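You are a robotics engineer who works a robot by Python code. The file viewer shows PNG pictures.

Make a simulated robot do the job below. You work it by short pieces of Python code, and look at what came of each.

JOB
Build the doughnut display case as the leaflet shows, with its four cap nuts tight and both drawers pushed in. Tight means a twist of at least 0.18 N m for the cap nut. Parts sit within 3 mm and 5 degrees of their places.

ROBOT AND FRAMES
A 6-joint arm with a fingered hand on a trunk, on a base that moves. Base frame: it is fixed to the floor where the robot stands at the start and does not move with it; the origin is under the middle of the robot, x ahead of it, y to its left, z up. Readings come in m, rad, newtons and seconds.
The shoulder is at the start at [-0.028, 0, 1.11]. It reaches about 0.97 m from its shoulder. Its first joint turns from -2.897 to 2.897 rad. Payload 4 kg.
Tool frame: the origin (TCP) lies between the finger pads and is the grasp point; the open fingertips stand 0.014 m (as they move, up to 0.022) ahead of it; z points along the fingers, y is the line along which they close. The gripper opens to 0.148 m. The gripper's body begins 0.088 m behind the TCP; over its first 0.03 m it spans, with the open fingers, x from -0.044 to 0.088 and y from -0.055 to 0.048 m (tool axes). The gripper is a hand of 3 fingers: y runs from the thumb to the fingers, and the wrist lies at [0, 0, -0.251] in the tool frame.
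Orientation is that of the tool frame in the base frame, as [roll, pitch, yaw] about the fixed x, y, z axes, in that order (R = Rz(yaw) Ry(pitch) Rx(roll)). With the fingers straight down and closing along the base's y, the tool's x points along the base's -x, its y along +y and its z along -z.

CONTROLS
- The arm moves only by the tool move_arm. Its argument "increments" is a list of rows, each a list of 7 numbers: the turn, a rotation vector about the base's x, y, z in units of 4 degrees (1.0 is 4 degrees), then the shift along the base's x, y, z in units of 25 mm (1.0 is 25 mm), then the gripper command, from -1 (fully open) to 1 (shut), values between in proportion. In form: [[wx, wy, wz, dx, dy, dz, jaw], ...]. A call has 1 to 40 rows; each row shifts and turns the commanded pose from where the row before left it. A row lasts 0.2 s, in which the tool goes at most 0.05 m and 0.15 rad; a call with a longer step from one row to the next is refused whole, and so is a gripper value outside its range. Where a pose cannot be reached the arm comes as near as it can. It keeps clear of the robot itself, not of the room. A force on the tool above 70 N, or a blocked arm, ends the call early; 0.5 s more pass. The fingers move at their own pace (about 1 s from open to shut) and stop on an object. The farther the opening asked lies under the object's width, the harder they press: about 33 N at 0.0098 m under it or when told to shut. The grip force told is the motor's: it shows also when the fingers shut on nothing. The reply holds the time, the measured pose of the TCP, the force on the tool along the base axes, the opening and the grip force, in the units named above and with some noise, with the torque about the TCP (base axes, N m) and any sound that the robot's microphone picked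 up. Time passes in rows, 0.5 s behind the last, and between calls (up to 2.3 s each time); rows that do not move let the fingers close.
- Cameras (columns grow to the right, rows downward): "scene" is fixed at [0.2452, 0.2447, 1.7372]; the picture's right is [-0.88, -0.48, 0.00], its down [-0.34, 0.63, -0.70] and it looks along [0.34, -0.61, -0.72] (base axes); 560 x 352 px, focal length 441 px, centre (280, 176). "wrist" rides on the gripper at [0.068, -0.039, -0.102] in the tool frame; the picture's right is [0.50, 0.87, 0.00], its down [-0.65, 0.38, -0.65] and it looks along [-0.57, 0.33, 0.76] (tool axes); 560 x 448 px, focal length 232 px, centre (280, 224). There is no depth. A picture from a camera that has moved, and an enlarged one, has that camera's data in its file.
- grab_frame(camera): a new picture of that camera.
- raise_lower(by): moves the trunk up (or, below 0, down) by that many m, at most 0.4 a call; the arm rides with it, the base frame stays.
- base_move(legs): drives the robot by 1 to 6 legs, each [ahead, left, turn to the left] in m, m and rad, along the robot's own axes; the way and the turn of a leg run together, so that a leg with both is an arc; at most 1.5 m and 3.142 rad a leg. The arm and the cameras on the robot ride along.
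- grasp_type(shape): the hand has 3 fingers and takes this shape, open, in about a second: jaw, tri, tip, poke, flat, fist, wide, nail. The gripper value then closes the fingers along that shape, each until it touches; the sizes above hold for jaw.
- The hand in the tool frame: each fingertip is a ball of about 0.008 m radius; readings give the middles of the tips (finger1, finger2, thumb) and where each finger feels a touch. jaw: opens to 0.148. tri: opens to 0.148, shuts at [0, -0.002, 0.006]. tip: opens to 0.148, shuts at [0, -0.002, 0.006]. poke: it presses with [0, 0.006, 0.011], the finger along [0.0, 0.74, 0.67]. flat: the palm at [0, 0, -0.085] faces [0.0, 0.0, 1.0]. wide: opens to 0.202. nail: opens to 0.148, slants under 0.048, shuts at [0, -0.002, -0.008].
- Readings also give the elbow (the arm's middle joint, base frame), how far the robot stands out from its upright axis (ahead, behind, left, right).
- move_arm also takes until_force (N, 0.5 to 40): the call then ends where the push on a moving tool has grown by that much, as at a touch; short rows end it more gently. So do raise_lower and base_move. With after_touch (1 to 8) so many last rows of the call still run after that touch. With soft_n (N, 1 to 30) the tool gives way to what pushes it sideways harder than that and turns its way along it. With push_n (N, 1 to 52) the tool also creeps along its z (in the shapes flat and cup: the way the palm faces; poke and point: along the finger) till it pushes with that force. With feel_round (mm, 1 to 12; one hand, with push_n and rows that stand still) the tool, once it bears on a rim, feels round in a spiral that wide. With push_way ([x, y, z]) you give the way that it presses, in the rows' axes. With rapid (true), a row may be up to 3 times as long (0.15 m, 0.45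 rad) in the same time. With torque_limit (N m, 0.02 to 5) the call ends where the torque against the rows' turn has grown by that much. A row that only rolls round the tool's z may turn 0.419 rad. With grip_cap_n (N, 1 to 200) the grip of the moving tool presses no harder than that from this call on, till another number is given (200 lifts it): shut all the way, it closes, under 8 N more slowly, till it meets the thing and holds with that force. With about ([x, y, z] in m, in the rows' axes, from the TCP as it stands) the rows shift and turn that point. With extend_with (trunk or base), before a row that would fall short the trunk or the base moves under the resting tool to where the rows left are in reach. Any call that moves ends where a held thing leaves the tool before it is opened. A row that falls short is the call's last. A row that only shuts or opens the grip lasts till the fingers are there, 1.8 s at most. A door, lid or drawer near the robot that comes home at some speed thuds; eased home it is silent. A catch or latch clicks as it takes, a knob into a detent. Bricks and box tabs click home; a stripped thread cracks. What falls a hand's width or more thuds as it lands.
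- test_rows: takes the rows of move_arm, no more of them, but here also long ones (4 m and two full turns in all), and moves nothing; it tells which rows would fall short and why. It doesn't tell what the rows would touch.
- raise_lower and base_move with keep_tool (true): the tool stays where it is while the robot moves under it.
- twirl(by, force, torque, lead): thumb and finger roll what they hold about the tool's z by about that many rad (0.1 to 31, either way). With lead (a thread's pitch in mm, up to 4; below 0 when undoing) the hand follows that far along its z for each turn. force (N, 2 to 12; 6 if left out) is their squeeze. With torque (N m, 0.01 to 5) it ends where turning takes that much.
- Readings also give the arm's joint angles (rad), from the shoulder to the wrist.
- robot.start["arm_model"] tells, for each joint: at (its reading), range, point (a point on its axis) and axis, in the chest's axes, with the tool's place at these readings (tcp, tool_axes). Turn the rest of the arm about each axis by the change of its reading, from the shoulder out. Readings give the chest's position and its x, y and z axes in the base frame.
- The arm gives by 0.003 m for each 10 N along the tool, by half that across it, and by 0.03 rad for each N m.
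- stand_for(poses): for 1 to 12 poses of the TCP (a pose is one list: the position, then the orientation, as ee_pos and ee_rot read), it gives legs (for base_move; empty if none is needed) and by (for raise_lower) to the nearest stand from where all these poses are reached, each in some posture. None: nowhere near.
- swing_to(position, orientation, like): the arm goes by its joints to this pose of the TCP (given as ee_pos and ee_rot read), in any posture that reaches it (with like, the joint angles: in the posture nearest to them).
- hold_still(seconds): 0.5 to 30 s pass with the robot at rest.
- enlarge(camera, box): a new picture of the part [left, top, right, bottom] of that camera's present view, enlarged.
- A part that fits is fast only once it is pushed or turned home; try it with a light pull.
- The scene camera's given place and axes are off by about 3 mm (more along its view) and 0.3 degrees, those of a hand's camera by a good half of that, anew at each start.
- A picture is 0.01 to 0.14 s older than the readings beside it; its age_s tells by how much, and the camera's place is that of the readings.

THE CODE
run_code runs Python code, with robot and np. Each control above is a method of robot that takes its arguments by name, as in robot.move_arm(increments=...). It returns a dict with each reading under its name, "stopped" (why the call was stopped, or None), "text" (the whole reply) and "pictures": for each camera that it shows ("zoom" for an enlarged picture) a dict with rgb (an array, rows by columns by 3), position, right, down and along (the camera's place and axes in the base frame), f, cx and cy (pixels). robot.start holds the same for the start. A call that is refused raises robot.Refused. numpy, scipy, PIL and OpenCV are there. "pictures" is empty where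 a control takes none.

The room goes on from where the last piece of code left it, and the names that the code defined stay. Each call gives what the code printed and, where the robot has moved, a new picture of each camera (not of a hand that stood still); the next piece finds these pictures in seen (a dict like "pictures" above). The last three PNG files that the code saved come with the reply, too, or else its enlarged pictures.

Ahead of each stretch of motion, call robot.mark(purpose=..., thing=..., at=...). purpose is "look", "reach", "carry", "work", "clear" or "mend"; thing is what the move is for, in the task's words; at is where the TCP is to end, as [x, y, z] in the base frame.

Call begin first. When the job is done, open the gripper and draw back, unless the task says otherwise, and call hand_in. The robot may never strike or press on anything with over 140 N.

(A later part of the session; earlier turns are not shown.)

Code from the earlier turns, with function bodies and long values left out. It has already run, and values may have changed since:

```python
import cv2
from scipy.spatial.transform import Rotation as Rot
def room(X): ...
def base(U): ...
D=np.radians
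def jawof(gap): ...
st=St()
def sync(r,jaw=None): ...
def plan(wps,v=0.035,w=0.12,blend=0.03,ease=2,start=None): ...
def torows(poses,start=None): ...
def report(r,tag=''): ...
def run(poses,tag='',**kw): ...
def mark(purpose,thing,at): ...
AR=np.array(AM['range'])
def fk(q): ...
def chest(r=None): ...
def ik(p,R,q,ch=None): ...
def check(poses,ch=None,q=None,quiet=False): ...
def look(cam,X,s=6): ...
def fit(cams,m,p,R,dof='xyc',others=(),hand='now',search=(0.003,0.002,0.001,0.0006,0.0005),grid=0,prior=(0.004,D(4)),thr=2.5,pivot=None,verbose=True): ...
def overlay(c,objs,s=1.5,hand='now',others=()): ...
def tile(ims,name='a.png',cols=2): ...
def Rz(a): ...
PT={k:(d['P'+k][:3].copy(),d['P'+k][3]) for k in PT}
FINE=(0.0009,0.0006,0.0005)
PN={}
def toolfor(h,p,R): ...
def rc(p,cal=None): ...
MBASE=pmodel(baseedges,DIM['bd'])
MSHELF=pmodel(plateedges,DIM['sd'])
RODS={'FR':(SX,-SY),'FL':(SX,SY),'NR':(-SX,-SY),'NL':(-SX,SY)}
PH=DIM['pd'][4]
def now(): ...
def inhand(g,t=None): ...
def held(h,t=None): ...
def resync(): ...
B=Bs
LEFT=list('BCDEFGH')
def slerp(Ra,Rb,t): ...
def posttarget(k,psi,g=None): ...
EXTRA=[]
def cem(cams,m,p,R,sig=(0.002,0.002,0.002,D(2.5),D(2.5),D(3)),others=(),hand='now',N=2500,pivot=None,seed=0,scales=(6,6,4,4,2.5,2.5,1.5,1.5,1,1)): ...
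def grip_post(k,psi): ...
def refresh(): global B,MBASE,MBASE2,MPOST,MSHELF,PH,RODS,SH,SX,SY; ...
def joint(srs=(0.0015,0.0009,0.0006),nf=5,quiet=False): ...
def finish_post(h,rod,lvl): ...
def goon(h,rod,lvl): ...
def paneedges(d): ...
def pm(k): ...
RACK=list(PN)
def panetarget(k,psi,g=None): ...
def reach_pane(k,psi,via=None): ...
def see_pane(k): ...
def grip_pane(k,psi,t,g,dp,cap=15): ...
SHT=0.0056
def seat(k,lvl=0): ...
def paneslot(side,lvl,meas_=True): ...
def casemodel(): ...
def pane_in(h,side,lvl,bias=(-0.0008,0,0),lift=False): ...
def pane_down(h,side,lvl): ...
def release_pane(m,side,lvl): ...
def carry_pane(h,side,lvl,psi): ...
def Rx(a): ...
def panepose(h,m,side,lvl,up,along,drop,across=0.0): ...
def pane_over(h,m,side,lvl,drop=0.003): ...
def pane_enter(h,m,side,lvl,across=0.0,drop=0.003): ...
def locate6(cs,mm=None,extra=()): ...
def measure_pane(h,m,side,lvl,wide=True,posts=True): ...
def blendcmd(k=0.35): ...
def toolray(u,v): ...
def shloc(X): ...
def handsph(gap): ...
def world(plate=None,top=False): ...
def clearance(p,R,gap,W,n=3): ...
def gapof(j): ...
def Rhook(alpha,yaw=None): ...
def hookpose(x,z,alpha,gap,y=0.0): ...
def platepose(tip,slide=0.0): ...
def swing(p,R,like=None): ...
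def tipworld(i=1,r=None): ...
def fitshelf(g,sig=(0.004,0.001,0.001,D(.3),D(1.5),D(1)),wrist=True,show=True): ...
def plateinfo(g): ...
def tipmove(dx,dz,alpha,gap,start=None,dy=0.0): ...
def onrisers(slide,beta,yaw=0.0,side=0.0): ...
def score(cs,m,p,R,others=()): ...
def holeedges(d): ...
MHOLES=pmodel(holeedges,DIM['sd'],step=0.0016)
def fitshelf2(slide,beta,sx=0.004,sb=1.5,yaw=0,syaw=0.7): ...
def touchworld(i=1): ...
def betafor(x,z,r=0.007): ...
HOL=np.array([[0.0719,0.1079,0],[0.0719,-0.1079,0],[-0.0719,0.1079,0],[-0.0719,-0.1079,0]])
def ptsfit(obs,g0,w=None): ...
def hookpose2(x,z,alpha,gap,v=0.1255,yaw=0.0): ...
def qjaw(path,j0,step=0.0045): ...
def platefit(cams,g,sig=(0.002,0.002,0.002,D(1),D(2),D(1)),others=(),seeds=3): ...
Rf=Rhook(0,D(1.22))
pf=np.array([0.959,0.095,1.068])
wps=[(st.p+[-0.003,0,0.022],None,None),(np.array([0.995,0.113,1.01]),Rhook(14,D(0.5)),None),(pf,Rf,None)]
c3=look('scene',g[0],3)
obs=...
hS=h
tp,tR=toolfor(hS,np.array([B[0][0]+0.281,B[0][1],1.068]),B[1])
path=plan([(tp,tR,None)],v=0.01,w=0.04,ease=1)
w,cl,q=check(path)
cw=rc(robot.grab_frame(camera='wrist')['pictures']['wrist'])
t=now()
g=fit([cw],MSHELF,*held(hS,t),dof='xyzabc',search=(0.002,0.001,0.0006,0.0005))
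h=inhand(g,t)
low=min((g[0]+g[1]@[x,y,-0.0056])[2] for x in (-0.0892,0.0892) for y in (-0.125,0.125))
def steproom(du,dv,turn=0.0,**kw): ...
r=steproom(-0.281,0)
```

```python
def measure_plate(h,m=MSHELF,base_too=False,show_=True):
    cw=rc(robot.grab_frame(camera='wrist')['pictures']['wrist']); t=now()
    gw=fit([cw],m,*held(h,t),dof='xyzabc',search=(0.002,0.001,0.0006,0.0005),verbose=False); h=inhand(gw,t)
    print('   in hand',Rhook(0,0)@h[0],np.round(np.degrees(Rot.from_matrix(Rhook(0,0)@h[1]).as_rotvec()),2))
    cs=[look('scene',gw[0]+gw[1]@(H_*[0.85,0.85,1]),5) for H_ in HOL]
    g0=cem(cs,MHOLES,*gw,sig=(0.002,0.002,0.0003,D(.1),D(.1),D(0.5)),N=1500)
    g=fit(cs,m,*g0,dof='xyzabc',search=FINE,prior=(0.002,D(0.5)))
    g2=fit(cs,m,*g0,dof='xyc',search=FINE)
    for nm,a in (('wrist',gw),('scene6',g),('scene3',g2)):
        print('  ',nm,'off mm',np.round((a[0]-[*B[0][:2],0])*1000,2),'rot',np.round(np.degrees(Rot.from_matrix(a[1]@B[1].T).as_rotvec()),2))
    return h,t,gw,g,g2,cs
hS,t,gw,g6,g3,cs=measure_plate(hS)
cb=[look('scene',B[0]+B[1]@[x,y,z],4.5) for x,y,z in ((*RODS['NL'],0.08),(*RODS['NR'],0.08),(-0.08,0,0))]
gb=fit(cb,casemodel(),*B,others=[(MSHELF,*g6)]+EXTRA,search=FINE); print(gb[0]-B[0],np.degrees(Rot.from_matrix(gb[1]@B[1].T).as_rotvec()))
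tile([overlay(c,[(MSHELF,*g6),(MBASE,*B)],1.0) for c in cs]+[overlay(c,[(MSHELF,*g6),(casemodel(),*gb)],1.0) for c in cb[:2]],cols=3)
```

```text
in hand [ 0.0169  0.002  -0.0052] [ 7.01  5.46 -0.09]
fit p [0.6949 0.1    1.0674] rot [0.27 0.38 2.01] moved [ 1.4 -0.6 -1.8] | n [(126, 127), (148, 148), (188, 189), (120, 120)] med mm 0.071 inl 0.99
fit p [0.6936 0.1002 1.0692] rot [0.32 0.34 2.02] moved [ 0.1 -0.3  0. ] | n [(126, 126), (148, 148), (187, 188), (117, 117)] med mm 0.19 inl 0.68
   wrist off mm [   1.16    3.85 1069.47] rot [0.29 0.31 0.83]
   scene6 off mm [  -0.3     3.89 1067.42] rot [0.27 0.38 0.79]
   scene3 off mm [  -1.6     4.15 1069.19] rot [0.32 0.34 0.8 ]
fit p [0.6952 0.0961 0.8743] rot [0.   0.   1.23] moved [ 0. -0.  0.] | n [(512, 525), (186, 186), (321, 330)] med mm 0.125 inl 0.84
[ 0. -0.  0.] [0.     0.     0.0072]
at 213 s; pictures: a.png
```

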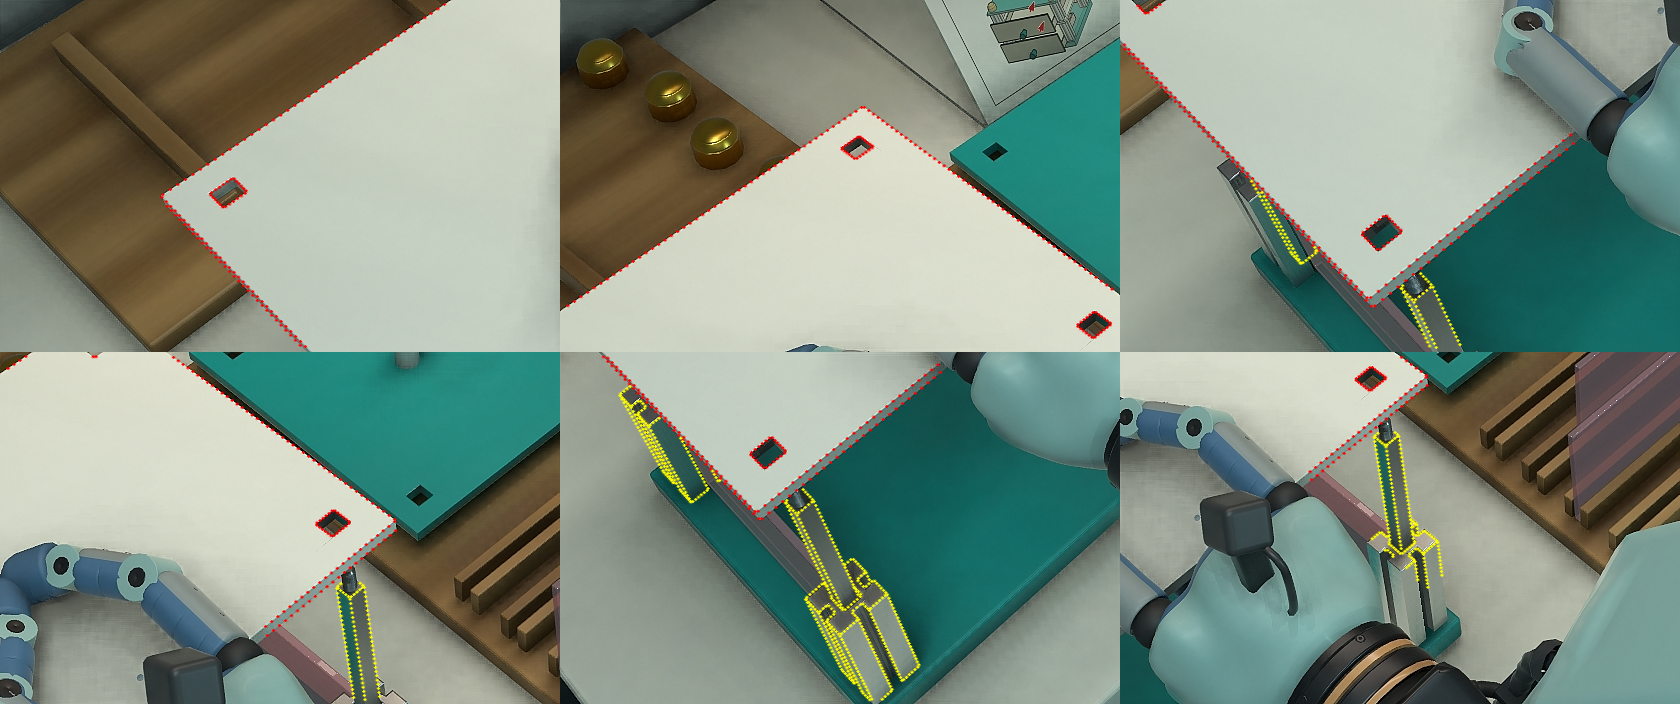

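```python
def plate_to(h,g,ztop,gain=1.0,v=0.008,**kw):
    st.p,st.R=toolfor(h,*g)
    pt=np.array([*(g[0][:2]+gain*(B[0][:2]-g[0][:2])),ztop]); Rt=slerp(g[1],B[1],gain)
    tp,tR=toolfor(h,pt,Rt); path=plan([(tp,tR,None)],v=v,w=0.02,ease=1)
    return run(path,**kw)
r=plate_to(hS,g6,1.048)
hS,t,gw,g6,g3,cs=measure_plate(hS)
tile([overlay(c,[(MSHELF,*g6),(MBASE,*B)],1.0) for c in cs],cols=2)
```

```text
t 214.5 stop None | pos [0.6795 0.0948 1.0558] err mm [1.7 0.6 4. ] rot err deg [-0.01  0.09  0.44] | F [ 1.1 -1.  -2.8] T [0.   0.06 0.01] | gap 0.0043 grip 32.9
     touch: [-, [-0.0095, 0.0054, 0.0042], [-0.0066, -0.0121, -0.0144]] / joints allow a turn about the tool's z of: [0.873, -4.887]
   in hand [ 0.0169  0.0021 -0.0052] [ 7.06  5.52 -0.02]
fit p [0.6948 0.0976 1.0479] rot [-0.11  0.24  1.44] moved [ 0.8 -0.3 -1.1] | n [(124, 128), (150, 150), (187, 190), (116, 116)] med mm 0.069 inl 0.99
fit p [0.6941 0.0978 1.049 ] rot [-0.01  0.19  1.47] moved [ 0.  -0.1  0. ] | n [(124, 128), (149, 149), (187, 190), (116, 116)] med mm 0.133 inl 0.96
   wrist off mm [   1.42    3.15 1049.07] rot [-0.04  0.2   0.36]
   scene6 off mm [  -0.32    1.48 1047.93] rot [-0.11  0.24  0.22]
   scene3 off mm [  -1.1     1.7  1048.99] rot [-0.01  0.19  0.25]
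at 215 s; pictures: scene, wrist, a.png
```

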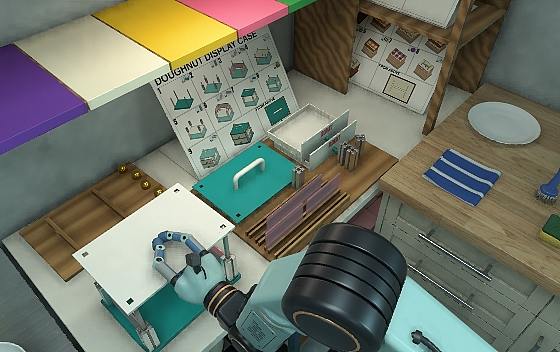

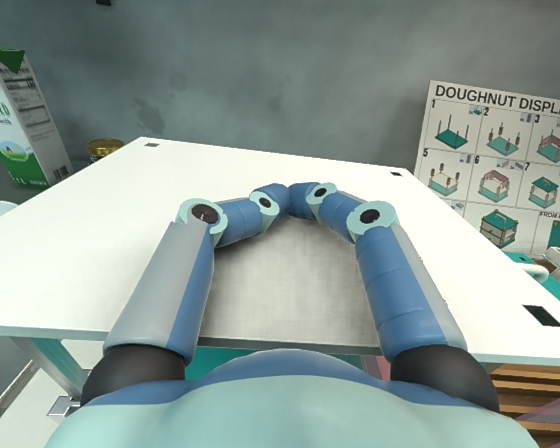

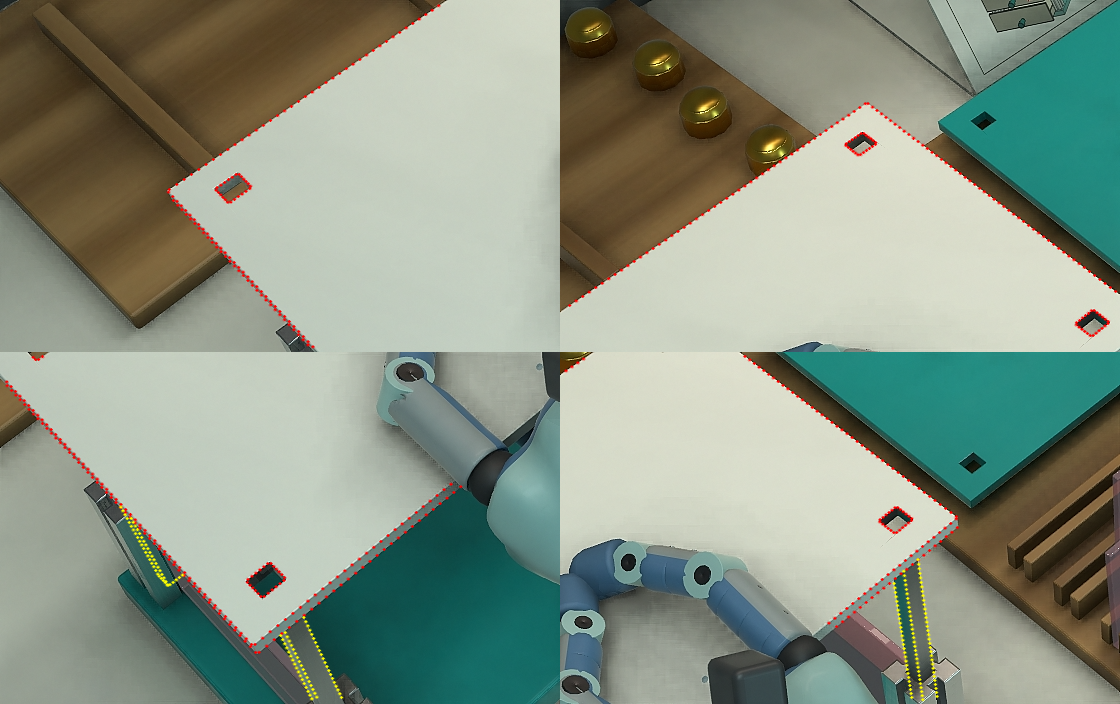

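```python
def plate_to2(h,g,z1,z2,gain=0.8,v=0.003,**kw):
    st.p,st.R=toolfor(h,*g)
    xy=g[0][:2]+gain*(B[0][:2]-g[0][:2]); Rt=slerp(g[1],B[1],gain)
    path=plan([(*toolfor(h,np.array([*xy,z1]),Rt),None),(*toolfor(h,np.array([*xy,z2]),Rt),None)],v=v,w=0.02,ease=1,blend=0.0005)
    return run(path,**kw)
r=plate_to2(hS,g6,1.0455,1.0335,until_force=4)
hS,t,gw,g6,g3,cs=measure_plate(hS)
cz=[look('scene',g6[0]+g6[1]@H_,12) for H_ in HOL]
tile([overlay(c,[(MSHELF,*g6)],1.0) for c in cz],cols=2)
```

```text
t 216.1 stop None | pos [0.6811 0.0933 1.0393] err mm [ 3.3 -1.2  2. ] rot err deg [ 0.36 -0.12 -0.26] | F [ 0.3 -0.2 -2.1] T [ 0.01 -0.01 -0.01] | gap 0.0043 grip 33.3
     touch: [-, [-0.0091, 0.0054, 0.0043], [-0.0064, -0.0124, -0.0143]] / joints allow a turn about the tool's z of: [0.873, -4.887]
   in hand [ 0.017   0.002  -0.0052] [ 7.1   5.52 -0.08]
fit p [0.6958 0.0957 1.0336] rot [ 0.32 -0.06  1.01] moved [ 0.9 -0.4 -1. ] | n [(127, 128), (152, 152), (188, 188), (116, 116)] med mm 0.07 inl 0.99
fit p [0.695  0.0959 1.0347] rot [ 0.35 -0.04  1.01] moved [ 0.1 -0.1  0. ] | n [(127, 128), (153, 153), (187, 187), (116, 116)] med mm 0.13 inl 0.93
   wrist off mm [   0.93   -1.03 1034.77] rot [ 0.34  0.   -0.21]
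   scene6 off mm [   0.61   -0.38 1033.63] rot [ 0.32 -0.05 -0.22]
   scene3 off mm [  -0.14   -0.17 1034.65] rot [ 0.35 -0.04 -0.21]
at 216 s; pictures: scene, wrist, a.png
```

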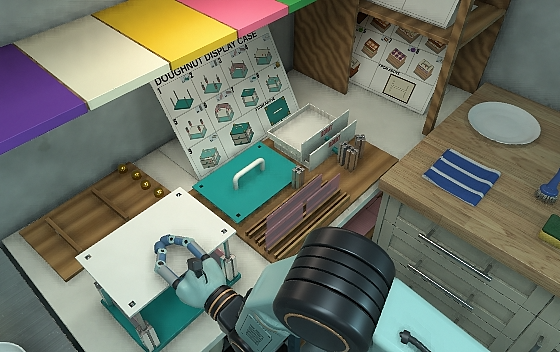

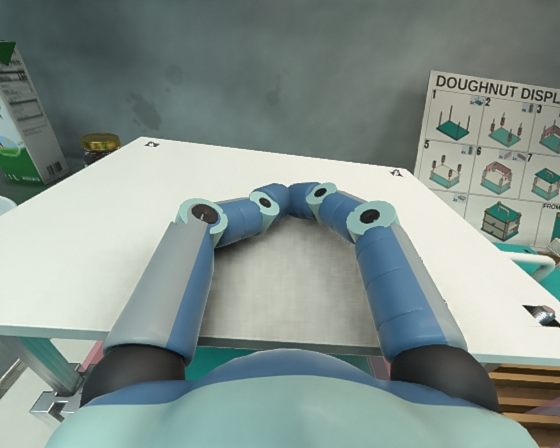

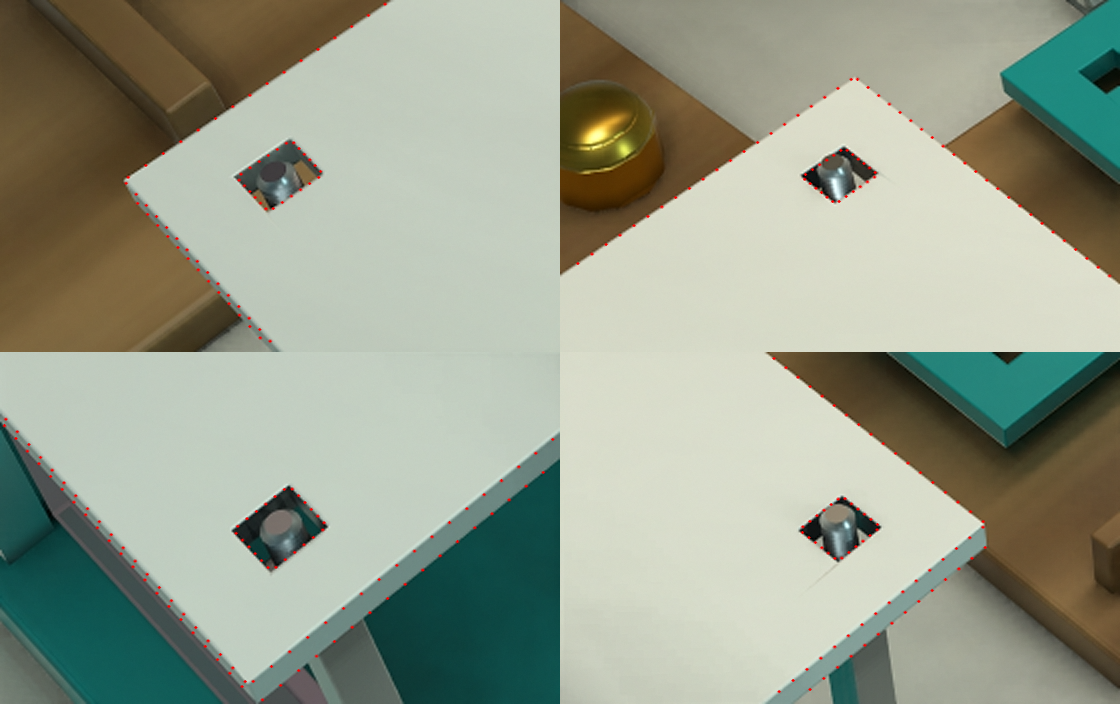

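```python
r=plate_to2(hS,g6,1.032,1.020,gain=0.5,until_force=3)
hS2,t,gw,g6,g3,cs=measure_plate(hS)
cz=[look('scene',g6[0]+g6[1]@H_,12) for H_ in HOL]
tile([overlay(c,[(MSHELF,*g6)],1.0) for c in cz],cols=2)
```

```text
t 217.6 stop None | pos [0.6799 0.0935 1.0275] err mm [ 1.8 -0.6  3.7] rot err deg [ 0.34 -0.05 -0.1 ] | F [ 0.7  0.2 -3.2] T [0.02 0.07 0.  ] | gap 0.0043 grip 33.0
     touch: [-, [-0.0085, 0.0042, 0.0044], [-0.0066, -0.0122, -0.015]] / joints allow a turn about the tool's z of: [0.873, -4.887]
   in hand [ 0.0169  0.0019 -0.0052] [ 7.19  5.54 -0.08]
fit p [0.6957 0.0963 1.0209] rot [ 0.34 -0.09  1.01] moved [ 1.  -0.3 -1.8] | n [(124, 129), (151, 154), (186, 187), (114, 115)] med mm 0.069 inl 0.97
fit p [0.6945 0.0966 1.0227] rot [ 0.5  -0.13  1.05] moved [-0.2  0.   0. ] | n [(124, 129), (152, 153), (185, 187), (112, 115)] med mm 0.208 inl 0.69
   wrist off mm [  -0.06    1.64 1022.6 ] rot [ 0.49 -0.08 -0.17]
   scene6 off mm [   0.58    0.24 1020.86] rot [ 0.35 -0.08 -0.21]
   scene3 off mm [  -0.63    0.54 1022.67] rot [ 0.5  -0.12 -0.17]
at 218 s; pictures: scene, wrist, a.png
```

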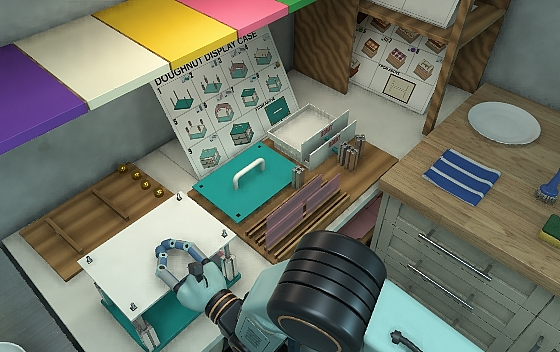

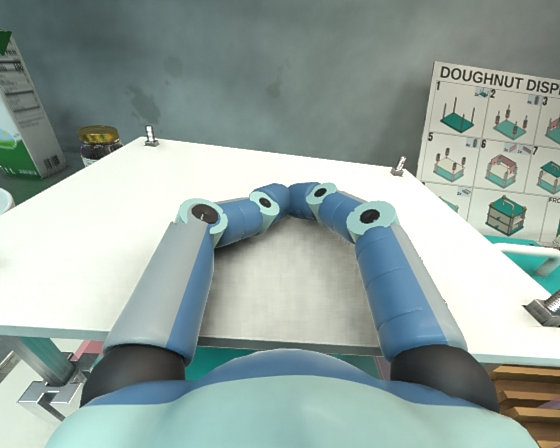

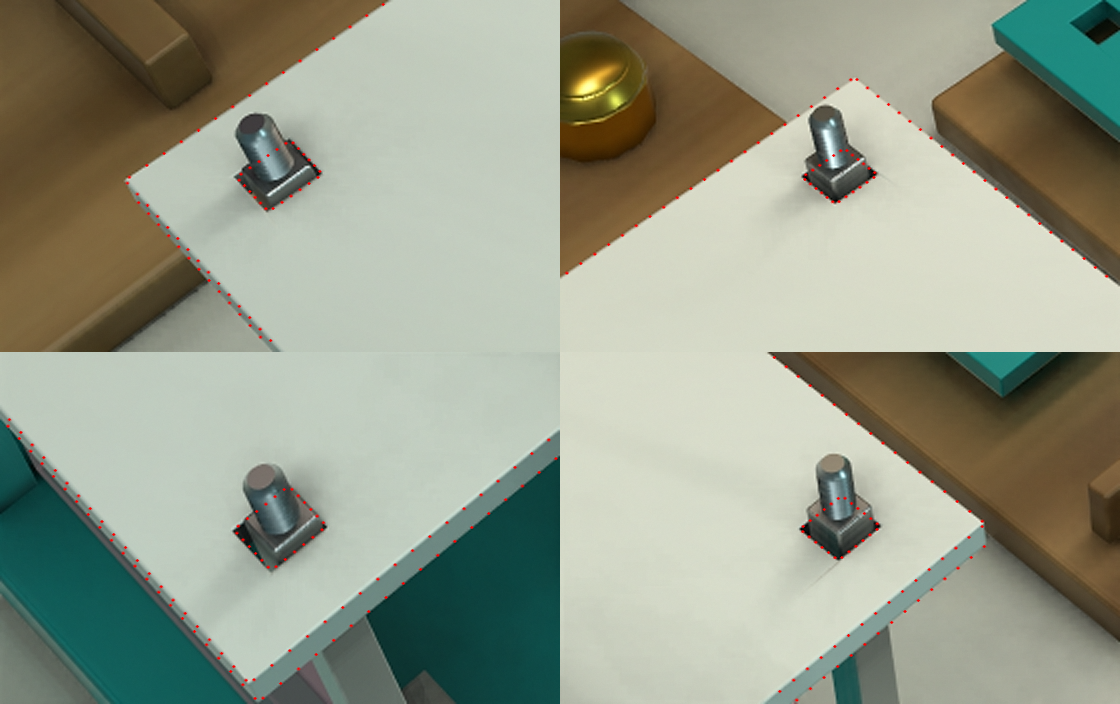

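```python
hS=hS2
zs=B[0][2]+PH+SHT
tp,tR=toolfor(hS,np.array([*B[0][:2],zs]),B[1]); print(clearance(tp,tR,0.012,world(),4)); print(clearance(tp,tR,0.03,world(),4))
check([(tp,tR,1),(tp+[-0.11,0,0],tR,1)])
r=plate_to2(hS,g6,1.010,zs-0.0003,gain=0.5,v=0.005,until_force=5,soft_n=2)
hS2,t,gw,g6,g3,cs=measure_plate(hS)
cz=[look('scene',g6[0]+g6[1]@H_,8) for H_ in HOL]
tile([overlay(c,[(MSHELF,*g6)],1.0) for c in cz],cols=2); print(zs)
```

```text
[(18.6, 'base', 'f1.0'), (33.1, 'table', 'f1.0'), (49.0, 'postNL0', 'f2.0'), (50.1, 'postNR0', 'body')]
[(12.5, 'base', 'f1.0'), (27.0, 'table', 'f1.0'), (44.9, 'postNL0', 'f2.0'), (47.0, 'rodNL', 'f2.0')]
rows 2 ik err 0.0 wall shelf clear 0.343 q end [ 1.09  0.95  0.    2.28  0.41 -1.76  2.15] margin [1.67 1.07 0.   0.28 2.46 0.24 0.85]
 t 221.1 stop None | pos [0.6799 0.0951 0.9552] err mm [1.9 0.6 2.3] rot err deg [-0.08 -0.14  0.14] | F [-0.4 -0.4 -2.6] T [-0.01  0.04  0.  ] | gap 0.0043 grip 32.9
     touch: [-, [-0.0089, 0.0039, 0.0046], [-0.0072, -0.012, -0.015]] / joints allow a turn about the tool's z of: [0.873, -5.061]
   in hand [ 0.017   0.0021 -0.0052] [ 7.13  5.68 -0.02]
fit p [0.696 0.096 0.949] rot [ 0.03 -0.03  1.29] moved [ 1.2  0.  -1.9] | n [(116, 131), (136, 163), (172, 201), (110, 123)] med mm 0.099 inl 0.9
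fit p [0.6948 0.0964 0.9509] rot [-0.03 -0.01  1.28] moved [-0.   0.3  0. ] | n [(116, 131), (131, 162), (180, 201), (108, 122)] med mm 0.23 inl 0.64
   wrist off mm [  1.37   0.32 950.95] rot [-0.06 -0.    0.24]
   scene6 off mm [  0.8   -0.04 949.  ] rot [ 0.03 -0.03  0.07]
   scene3 off mm [ -0.38   0.28 950.92] rot [-0.03 -0.01  0.06]
0.9494493889522985
at 221 s; pictures: scene, wrist, a.png
```

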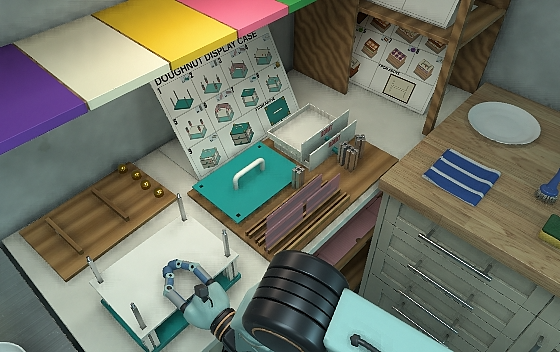

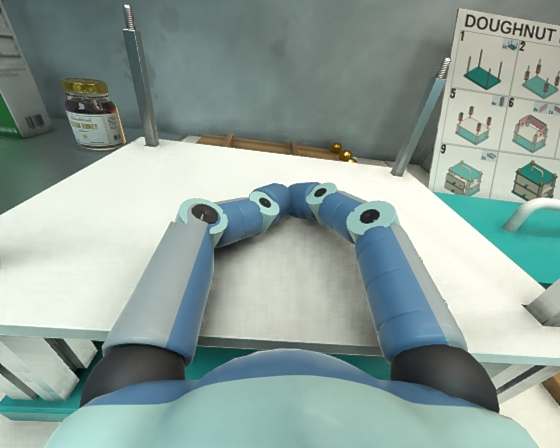

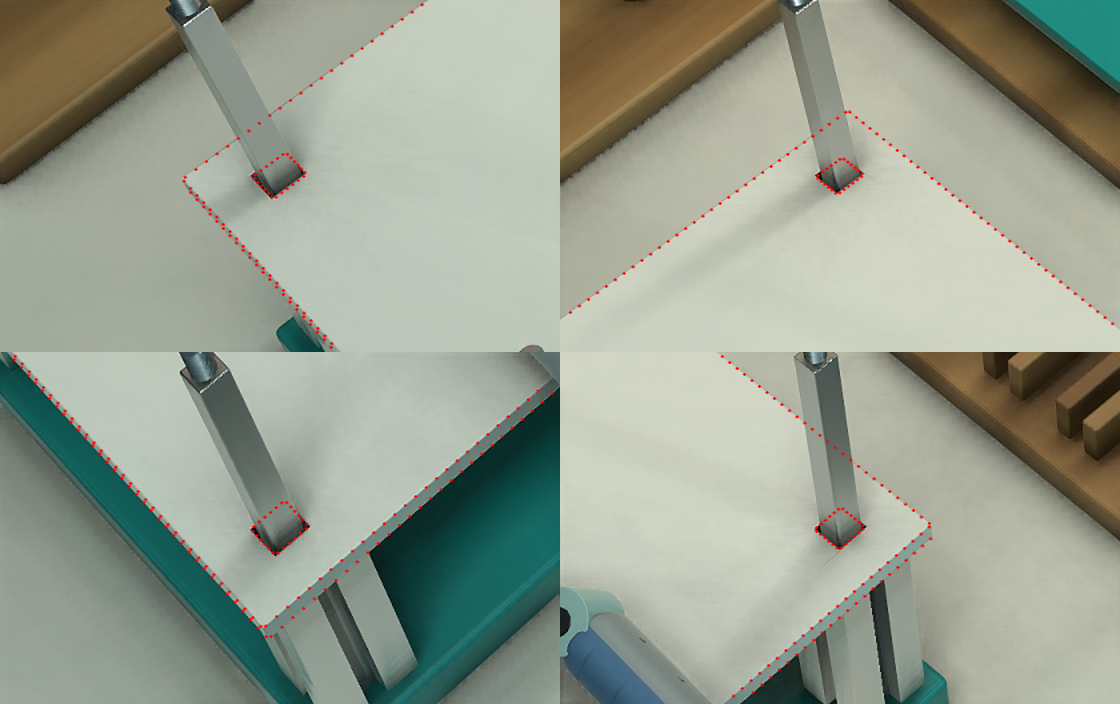

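```python
st.p,st.R=toolfor(hS2,*g6)
p1=st.p+[0,0,-0.0015]; p2=p1+B[1]@[-0.105,0,0]
W=world((np.array([*B[0][:2],zs]),B[1]))
for s in np.linspace(0,1,6): print(clearance(p1+(p2-p1)*s,st.R,0.03,W,3))
mark('clear','shelf plate',p2)
r=run([(p1,st.R,jawof(0.030))]*3); print(r['fingertips'])
assert 'touch' not in r or all(x is None or x=='-' for x in r['touch']), r['touch']
r=run(plan([(p2,None,None)],v=0.015,ease=2))
cs=[look('scene',np.array([*B[0][:2],zs])+B[1]@(H_*[0.85,0.85,1]),5) for H_ in HOL]
gP=fit(cs,MSHELF,np.array([*B[0][:2],zs]),B[1],dof='xyzabc',search=(0.001,0.0006,0.0005),others=[(MBASE,*B)],prior=(0.002,D(0.5)))
print((gP[0]-[*B[0][:2],zs])*1000)
print(LEFT,{k:PT[k] for k in LEFT},RACK,{k:PN[k] for k in RACK})
tile([overlay(look('scene',gP[0],3),[(MSHELF,*gP)],2.0)],cols=1)
```

```text
[(1.9, 'plate', 'f2.0'), (10.4, 'base', 'f1.0'), (24.9, 'table', 'f1.0')]
[(3.3, 'plate', 'f2.2'), (10.4, 'base', 'f1.0'), (24.9, 'table', 'f1.0')]
[(3.3, 'plate', 'f2.2'), (11.3, 'base', 'f1.0'), (24.9, 'table', 'f1.0')]
[(3.3, 'plate', 'f2.2'), (23.4, 'base', 'f1.1'), (24.9, 'table', 'f1.0')]
[(5.0, 'plate', 'f2.2'), (24.9, 'table', 'f1.0'), (37.3, 'base', 'f1.1')]
[(20.3, 'plate', 'f1.2'), (24.9, 'table', 'f1.0'), (51.3, 'base', 'f1.2')]
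 t 222.1 stop None | pos [0.6799 0.0929 0.9538] err mm [ 1.3 -1.1  2.5] rot err deg [-0.06 -0.03  0.06] | F [-0.7 -0.6  0.4] T [-0.02  0.   -0.02] | gap 0.0321 grip 0.0
     mean force: [0.09, -0.55, 0.41] / joints allow a turn about the tool's z of: [0.873, -5.061]
[[0.0198, 0.0111, 0.0062], [-0.0199, 0.0116, 0.0067], [0.0011, -0.0246, 0.0063]]
 t 224.4 stop None | pos [0.577  0.0907 0.9546] err mm [ 3.4 -1.1  3.3] rot err deg [-0.06 -0.03  0.06] | F [ 0.5  0.2 -0.5] T [ 0.    0.03 -0.02] | gap 0.0306 grip 0.1
     joints allow a turn about the tool's z of: [0.873, -5.061]
fit p [0.6959 0.0966 0.9483] rot [-0.19  0.19  1.15] moved [ 0.7  0.6 -1.2] | n [(112, 119), (133, 138), (215, 227), (122, 123)] med mm 0.095 inl 0.87
[ 0.6901  0.5584 -1.1874]
['D', 'E', 'F', 'H'] {'D': (array([ 0.6392, -0.4744,  0.9398]), np.float64(-0.0021714342145919166)), 'E': (array([ 0.6682, -0.4782,  0.9408]), np.float64(-0.34821639983586467)), 'F': (array([ 0.6547, -0.5315,  0.9408]), np.float64(0.7869188319906565)), 'H': (array([ 0.6959, -0.3186,  0.94  ]), np.float64(0.06996779486987662))} ['L2', 'S3r', 'S3l'] {'L2': (array([ 0.6422, -0.2479,  0.9395]), np.float64(0.1978395300401205), np.float64(-0.0008140954278554879)), 'S3r': (array([ 0.6102, -0.3174,  0.9395]), np.float64(0.12649597349179123), np.float64(-0.0003881838598072118)), 'S3l': (array([ 0.61  , -0.1776,  0.9395]), np.float64(0.12673093409438108), np.float64(0.0019333024714345282))}
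at 224 s; pictures: scene, wrist, a.png
```

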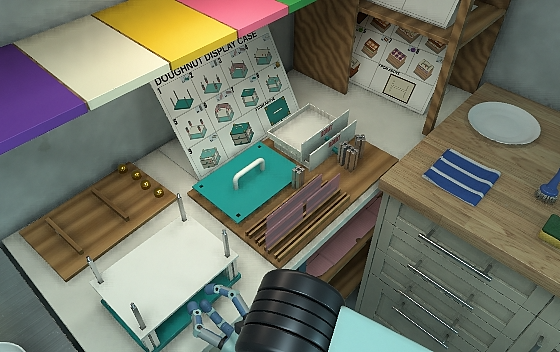

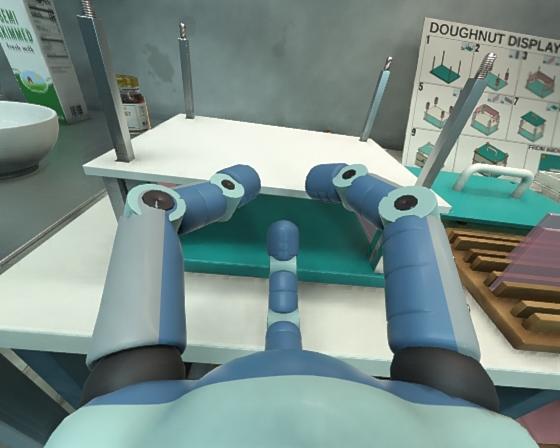

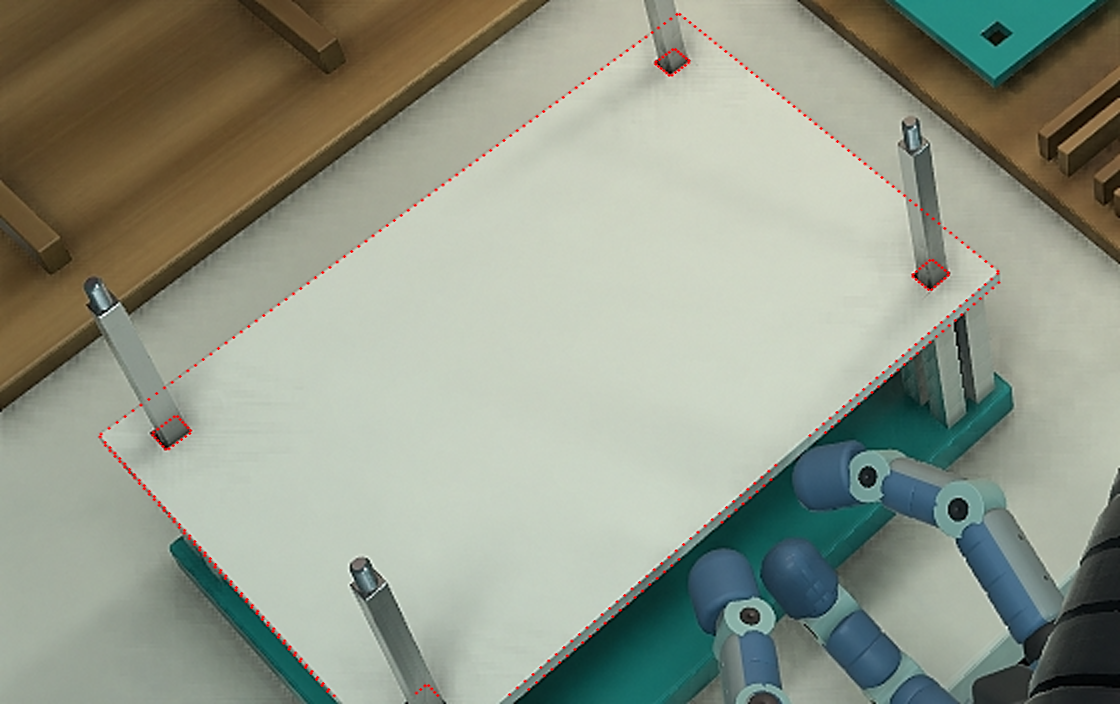

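```python
gP=(np.array([gP[0][0]-0.0006,gP[0][1]-0.0002,zs-0.0004]),Rz(D(1.15))); EXTRA.append((MSHELF,*gP))
ZN=look('scene',[1.02,-0.04,0.88],6); ZL=[look('scene',X,5) for X in ([0.80,-0.16,0.89],[0.80,-0.33,0.89],[0.80,-0.243,0.92])]
ZD=[look('scene',X,6) for X in ([0.74,-0.39,0.92],[0.74,-0.57,0.92],[0.86,-0.40,0.93],[0.86,-0.56,0.93])]
ZD3=look('scene',[0.79,-0.48,0.92],3.5); ZL3=look('scene',[0.80,-0.243,0.89],3.5)
up=lambda c,s=1.6:cv2.resize(c['rgb'],None,fx=s,fy=s,interpolation=cv2.INTER_CUBIC)
tile([up(ZN),up(ZL3),up(ZD3),up(ZD[0])],cols=2)
```

```text
at 224 s; pictures: a.png
```

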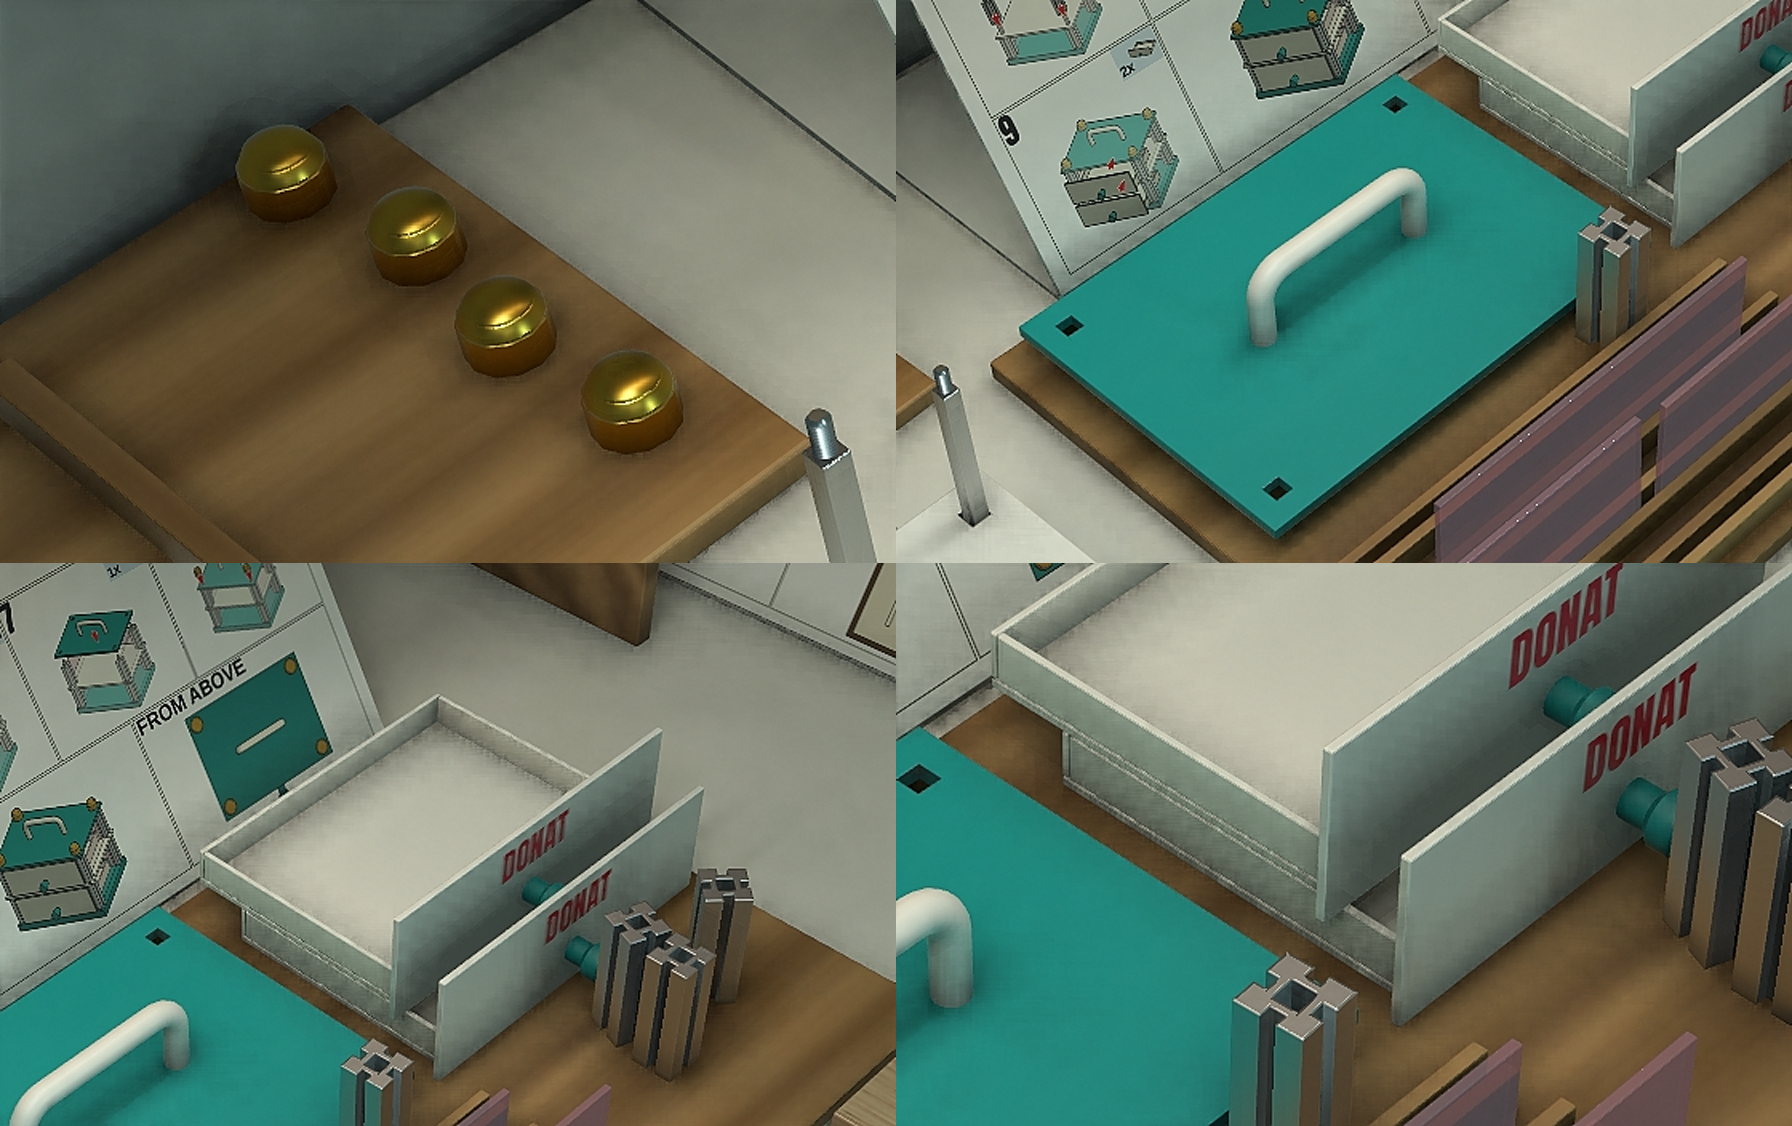

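```python
def jointpath(q0_,q1_,n=12,W=None,gap=0.03):
    c,C=chest(); W=W or world()
    for s in np.linspace(0,1,n):
        q=np.array(q0_)+(np.array(q1_)-np.array(q0_))*s; P_,R_,pts,_=fk(q); p=C@P_+c; R=C@R_
        print(np.round(s,2),np.round(p,3),'z axis',np.round(R[:,2],2),'wrist',np.round(C@pts[5]+c,2),clearance(p,R,gap,W,1))
tp,tR=posttarget('F',-45); pv=tp+[-0.281,0,0.10]
q1,e=ik(pv,tR,[2.3,0.5,0,1.6,0,1.0,0.0]); print(q1,e,st.r['joint angles'],AR)
W=world(); W['counter']=([0.2,-0.8,0.88],np.eye(3),[0.33,0.352,0.034])
jointpath(st.r['joint angles'],q1,n=21,W=W)
```

```text
[ 2.4833  0.8611  0.      1.1267  0.0934  1.2709 -0.2267] 1.5642688873853665e-05 [1.108, 0.951, 0.0, 2.265, 0.387, -1.752, 2.143] [[-2.8623  2.8623]
 [-1.4661  2.0595]
 [ 0.      0.    ]
 [ 0.0349  2.5656]
 [-2.8623  2.8623]
 [-2.0071  2.0071]
 [-3.002   3.002 ]]
0.0 [0.575 0.091 0.954] z axis [0.99 0.03 0.1 ] wrist [0.33 0.08 0.93] [(17.5, 'x3', 'f1.2')]
0.05 [0.604 0.059 0.937] z axis [ 1.   -0.04  0.01] wrist [0.35 0.07 0.93] [(-9.0, 'x3', 'f2.2')]
0.1 [0.629 0.025 0.922] z axis [ 0.99 -0.11 -0.07] wrist [0.38 0.05 0.94] [(-10.0, 'x3', 'f0.2')]
0.15 [ 0.65  -0.01   0.909] z axis [ 0.97 -0.16 -0.15] wrist [0.41 0.03 0.95] [(-13.3, 'postNR0', 'f1.1')]
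0.2 [ 0.668 -0.047  0.899] z axis [ 0.95 -0.22 -0.24] wrist [0.43 0.01 0.96] [(-9.4, 'x1', 'f2.1')]
0.25 [ 0.681 -0.084  0.89 ] z axis [ 0.91 -0.26 -0.32] wrist [ 0.45 -0.02  0.97] [(-12.4, 'rodNR', 'cam')]
0.3 [ 0.69  -0.121  0.884] z axis [ 0.87 -0.29 -0.4 ] wrist [ 0.47 -0.05  0.98] [(-5.7, 'table', 'f1.0')]
0.35 [ 0.695 -0.159  0.88 ] z axis [ 0.82 -0.32 -0.47] wrist [ 0.49 -0.08  1.  ] [(-4.6, 'table', 'f1.2')]
0.4 [ 0.695 -0.197  0.878] z axis [ 0.77 -0.34 -0.54] wrist [ 0.5  -0.11  1.01] [(-4.3, 'table', 'f1.2')]
0.45 [ 0.691 -0.235  0.879] z axis [ 0.71 -0.35 -0.61] wrist [ 0.51 -0.15  1.03] [(-1.5, 'table', 'f1.2')]
0.5 [ 0.683 -0.272  0.883] z axis [ 0.65 -0.36 -0.68] wrist [ 0.52 -0.18  1.05] [(0.7, 'table', 'f2.2')]
0.55 [ 0.669 -0.309  0.888] z axis [ 0.58 -0.35 -0.73] wrist [ 0.52 -0.22  1.07] [(5.6, 'table', 'f2.2')]
0.6 [ 0.652 -0.344  0.897] z axis [ 0.51 -0.34 -0.79] wrist [ 0.52 -0.26  1.09] [(13.4, 'table', 'f2.2')]
0.65 [ 0.63  -0.378  0.907] z axis [ 0.44 -0.32 -0.84] wrist [ 0.52 -0.3   1.12] [(24.0, 'table', 'f2.2')]
0.7 [ 0.604 -0.409  0.92 ] z axis [ 0.37 -0.3  -0.88] wrist [ 0.51 -0.33  1.14] [(37.3, 'table', 'f2.2')]
0.75 [ 0.573 -0.438  0.935] z axis [ 0.31 -0.27 -0.91] wrist [ 0.5  -0.37  1.16] [(28.4, 'counter', 'f1.2')]
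0.8 [ 0.539 -0.465  0.952] z axis [ 0.24 -0.23 -0.94] wrist [ 0.48 -0.41  1.19] [(17.5, 'counter', 'f2.2')]
0.85 [ 0.502 -0.487  0.972] z axis [ 0.17 -0.18 -0.97] wrist [ 0.46 -0.44  1.21] [(38.3, 'counter', 'f2.2')]
0.9 [ 0.462 -0.506  0.993] z axis [ 0.11 -0.13 -0.99] wrist [ 0.43 -0.47  1.24] [(61.4, 'counter', 'f2.2')]
0.95 [ 0.419 -0.521  1.017] z axis [ 0.05 -0.07 -1.  ] wrist [ 0.41 -0.5   1.27] [(86.6, 'counter', 'f2.2')]
1.0 [ 0.374 -0.532  1.042] z axis [ 0. -0. -1.] wrist [ 0.37 -0.53  1.29] [(113.7, 'counter', 'f1.2')]
at 224 s; pictures: none, as the robot has not moved
```

```python
resync()
pa=np.array([0.555,0.04,1.15]); Ra=Rhook(25,D(-5))
path=plan([(st.p+[-0.008,0,0.06],None,None),(pa,Ra,jawof(0.038))],v=0.035,w=0.12,blend=0.03)
w,cl,qa=check(path); print([clearance(p,R,gapof(j),W,1) for p,R,j in path])
pv=tp+[-0.281,0,0.11]; q1,e=ik(pv,tR,q1)
jointpath(qa,q1,n=15,W=W)
print(robot.test_rows(increments=torows(path))['text'])
```

```text
rows 9 ik err 0.0 wall shelf clear 0.311 q end [ 1.32  0.02  0.    2.33  0.53 -0.38  1.84] margin [1.55 1.14 0.   0.11 2.33 0.26 0.86]
[[(15.2, 'x3', 'f1.2')], [(21.3, 'x3', 'f1.2')], [(45.2, 'x3', 'f1.2')], [(70.5, 'x3', 'f1.2')], [(82.2, 'rodNR', 'f0.2')], [(89.4, 'rodNR', 'f1.2')], [(98.6, 'rodNR', 'f1.2')], [(108.4, 'rodNR', 'f1.2')], [(114.2, 'rodNR', 'f1.2')]]
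0.0 [0.555 0.04  1.15 ] z axis [ 0.9  -0.08 -0.42] wrist [0.33 0.06 1.26] [(115.7, 'rodNR', 'f1.2')]
0.07 [0.578 0.012 1.14 ] z axis [ 0.87 -0.1  -0.49] wrist [0.36 0.04 1.26] [(87.8, 'rodNR', 'f1.2')]
0.14 [ 0.596 -0.022  1.131] z axis [ 0.82 -0.13 -0.55] wrist [0.39 0.01 1.27] [(71.3, 'rodNR', 'f1.2')]
0.21 [ 0.61  -0.059  1.122] z axis [ 0.77 -0.15 -0.62] wrist [ 0.42 -0.02  1.28] [(75.6, 'rodNR', 'f1.2')]
0.29 [ 0.619 -0.1    1.113] z axis [ 0.72 -0.17 -0.68] wrist [ 0.44 -0.06  1.28] [(84.6, 'rodNR', 'f2.2')]
0.36 [ 0.623 -0.144  1.104] z axis [ 0.66 -0.18 -0.73] wrist [ 0.46 -0.1   1.29] [(103.4, 'rodNR', 'f2.1')]
0.43 [ 0.62  -0.191  1.096] z axis [ 0.59 -0.19 -0.78] wrist [ 0.47 -0.14  1.29] [(130.9, 'rodNR', 'f2.0')]
0.5 [ 0.611 -0.239  1.088] z axis [ 0.52 -0.2  -0.83] wrist [ 0.48 -0.19  1.3 ] [(170.9, 'rodNR', 'f2.0')]
0.57 [ 0.595 -0.287  1.081] z axis [ 0.45 -0.19 -0.87] wrist [ 0.48 -0.24  1.3 ] [(201.1, 'table', 'f2.2')]
0.64 [ 0.573 -0.335  1.075] z axis [ 0.37 -0.18 -0.91] wrist [ 0.48 -0.29  1.3 ] [(174.2, 'counter', 'f1.2')]
0.71 [ 0.544 -0.381  1.069] z axis [ 0.29 -0.17 -0.94] wrist [ 0.47 -0.34  1.3 ] [(147.6, 'counter', 'f1.2')]
0.79 [ 0.509 -0.425  1.063] z axis [ 0.21 -0.14 -0.97] wrist [ 0.46 -0.39  1.31] [(135.9, 'counter', 'f1.2')]
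0.86 [ 0.469 -0.465  1.059] z axis [ 0.14 -0.1  -0.98] wrist [ 0.43 -0.44  1.31] [(126.9, 'counter', 'f2.2')]
0.93 [ 0.424 -0.501  1.055] z axis [ 0.07 -0.06 -1.  ] wrist [ 0.41 -0.49  1.3 ] [(124.8, 'counter', 'f2.2')]
1.0 [ 0.374 -0.532  1.052] z axis [ 0. -0. -1.] wrist [ 0.37 -0.53  1.3 ] [(123.7, 'counter', 'f1.2')]
every row is in reach
fingertips at the last pose, as now bent (base frame): [[0.548, -0.127, 1.159], [0.541, -0.104, 1.128], [0.561, -0.09, 1.159]]
at 224 s; pictures: scene, wrist
```

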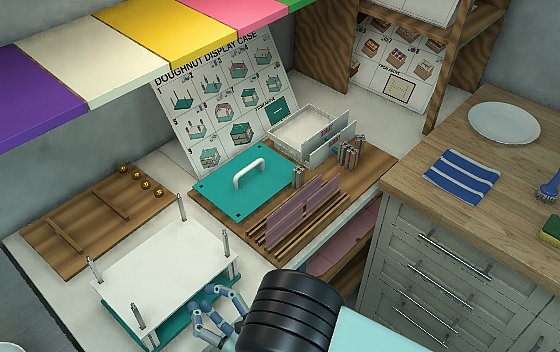

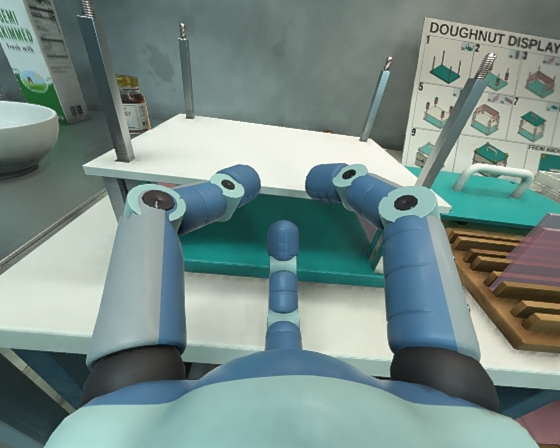

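```python
mark('reach','corner post',tp)
r=run(path)
r=swing(pv,tR,like=q1)
pos=room([*r['robot x, y, heading'][:2],0]); r=steproom(0.297-pos[0],0.004-pos[1])
print(st.p-tp, clearance(st.p,st.R,0.038,W,1))
```

```text
t 226.7 stop None | pos [0.5528 0.039  1.1482] err mm [-2.2 -1.  -1.8] rot err deg [-0.18  0.25  0.13] | F [ 0.2  1.1 -1.1] T [-0.02  0.01 -0.01] | gap 0.0369 grip 0.0
     joints allow a turn about the tool's z of: [1.047, -4.887]
 t 229.4 stop None | pos [ 0.3742 -0.532   1.0509] err mm [-0.   0.1 -0.8] rot err deg [-0.14  0.1   0.17] | F [ 0.9  0.5 -0.4] T [ 0.03 -0.02  0.  ] | gap 0.0368 grip 0.0
[2.485, 0.853, 0.0, 1.115, 0.091, 1.29, -0.23]
 t 232.7 stop None | pos [ 0.6432 -0.5383  1.0509] err mm [0. 0. 0.] rot err deg [0. 0. 0.] | F [ 0.7  0.3 -0.2] T [-0.01  0.02 -0.02] | gap 0.0368 grip 0.0
   robot [0.2844, -0.076, 1.229] [0.2944 0.0002 0.    ] [2.484, 0.852, 0.0, 1.115, 0.089, 1.288, -0.227]
[-0.012  -0.0062  0.1092] [(124.5, 'wshelf', 'wrist')]
at 233 s; pictures: scene, wrist
```

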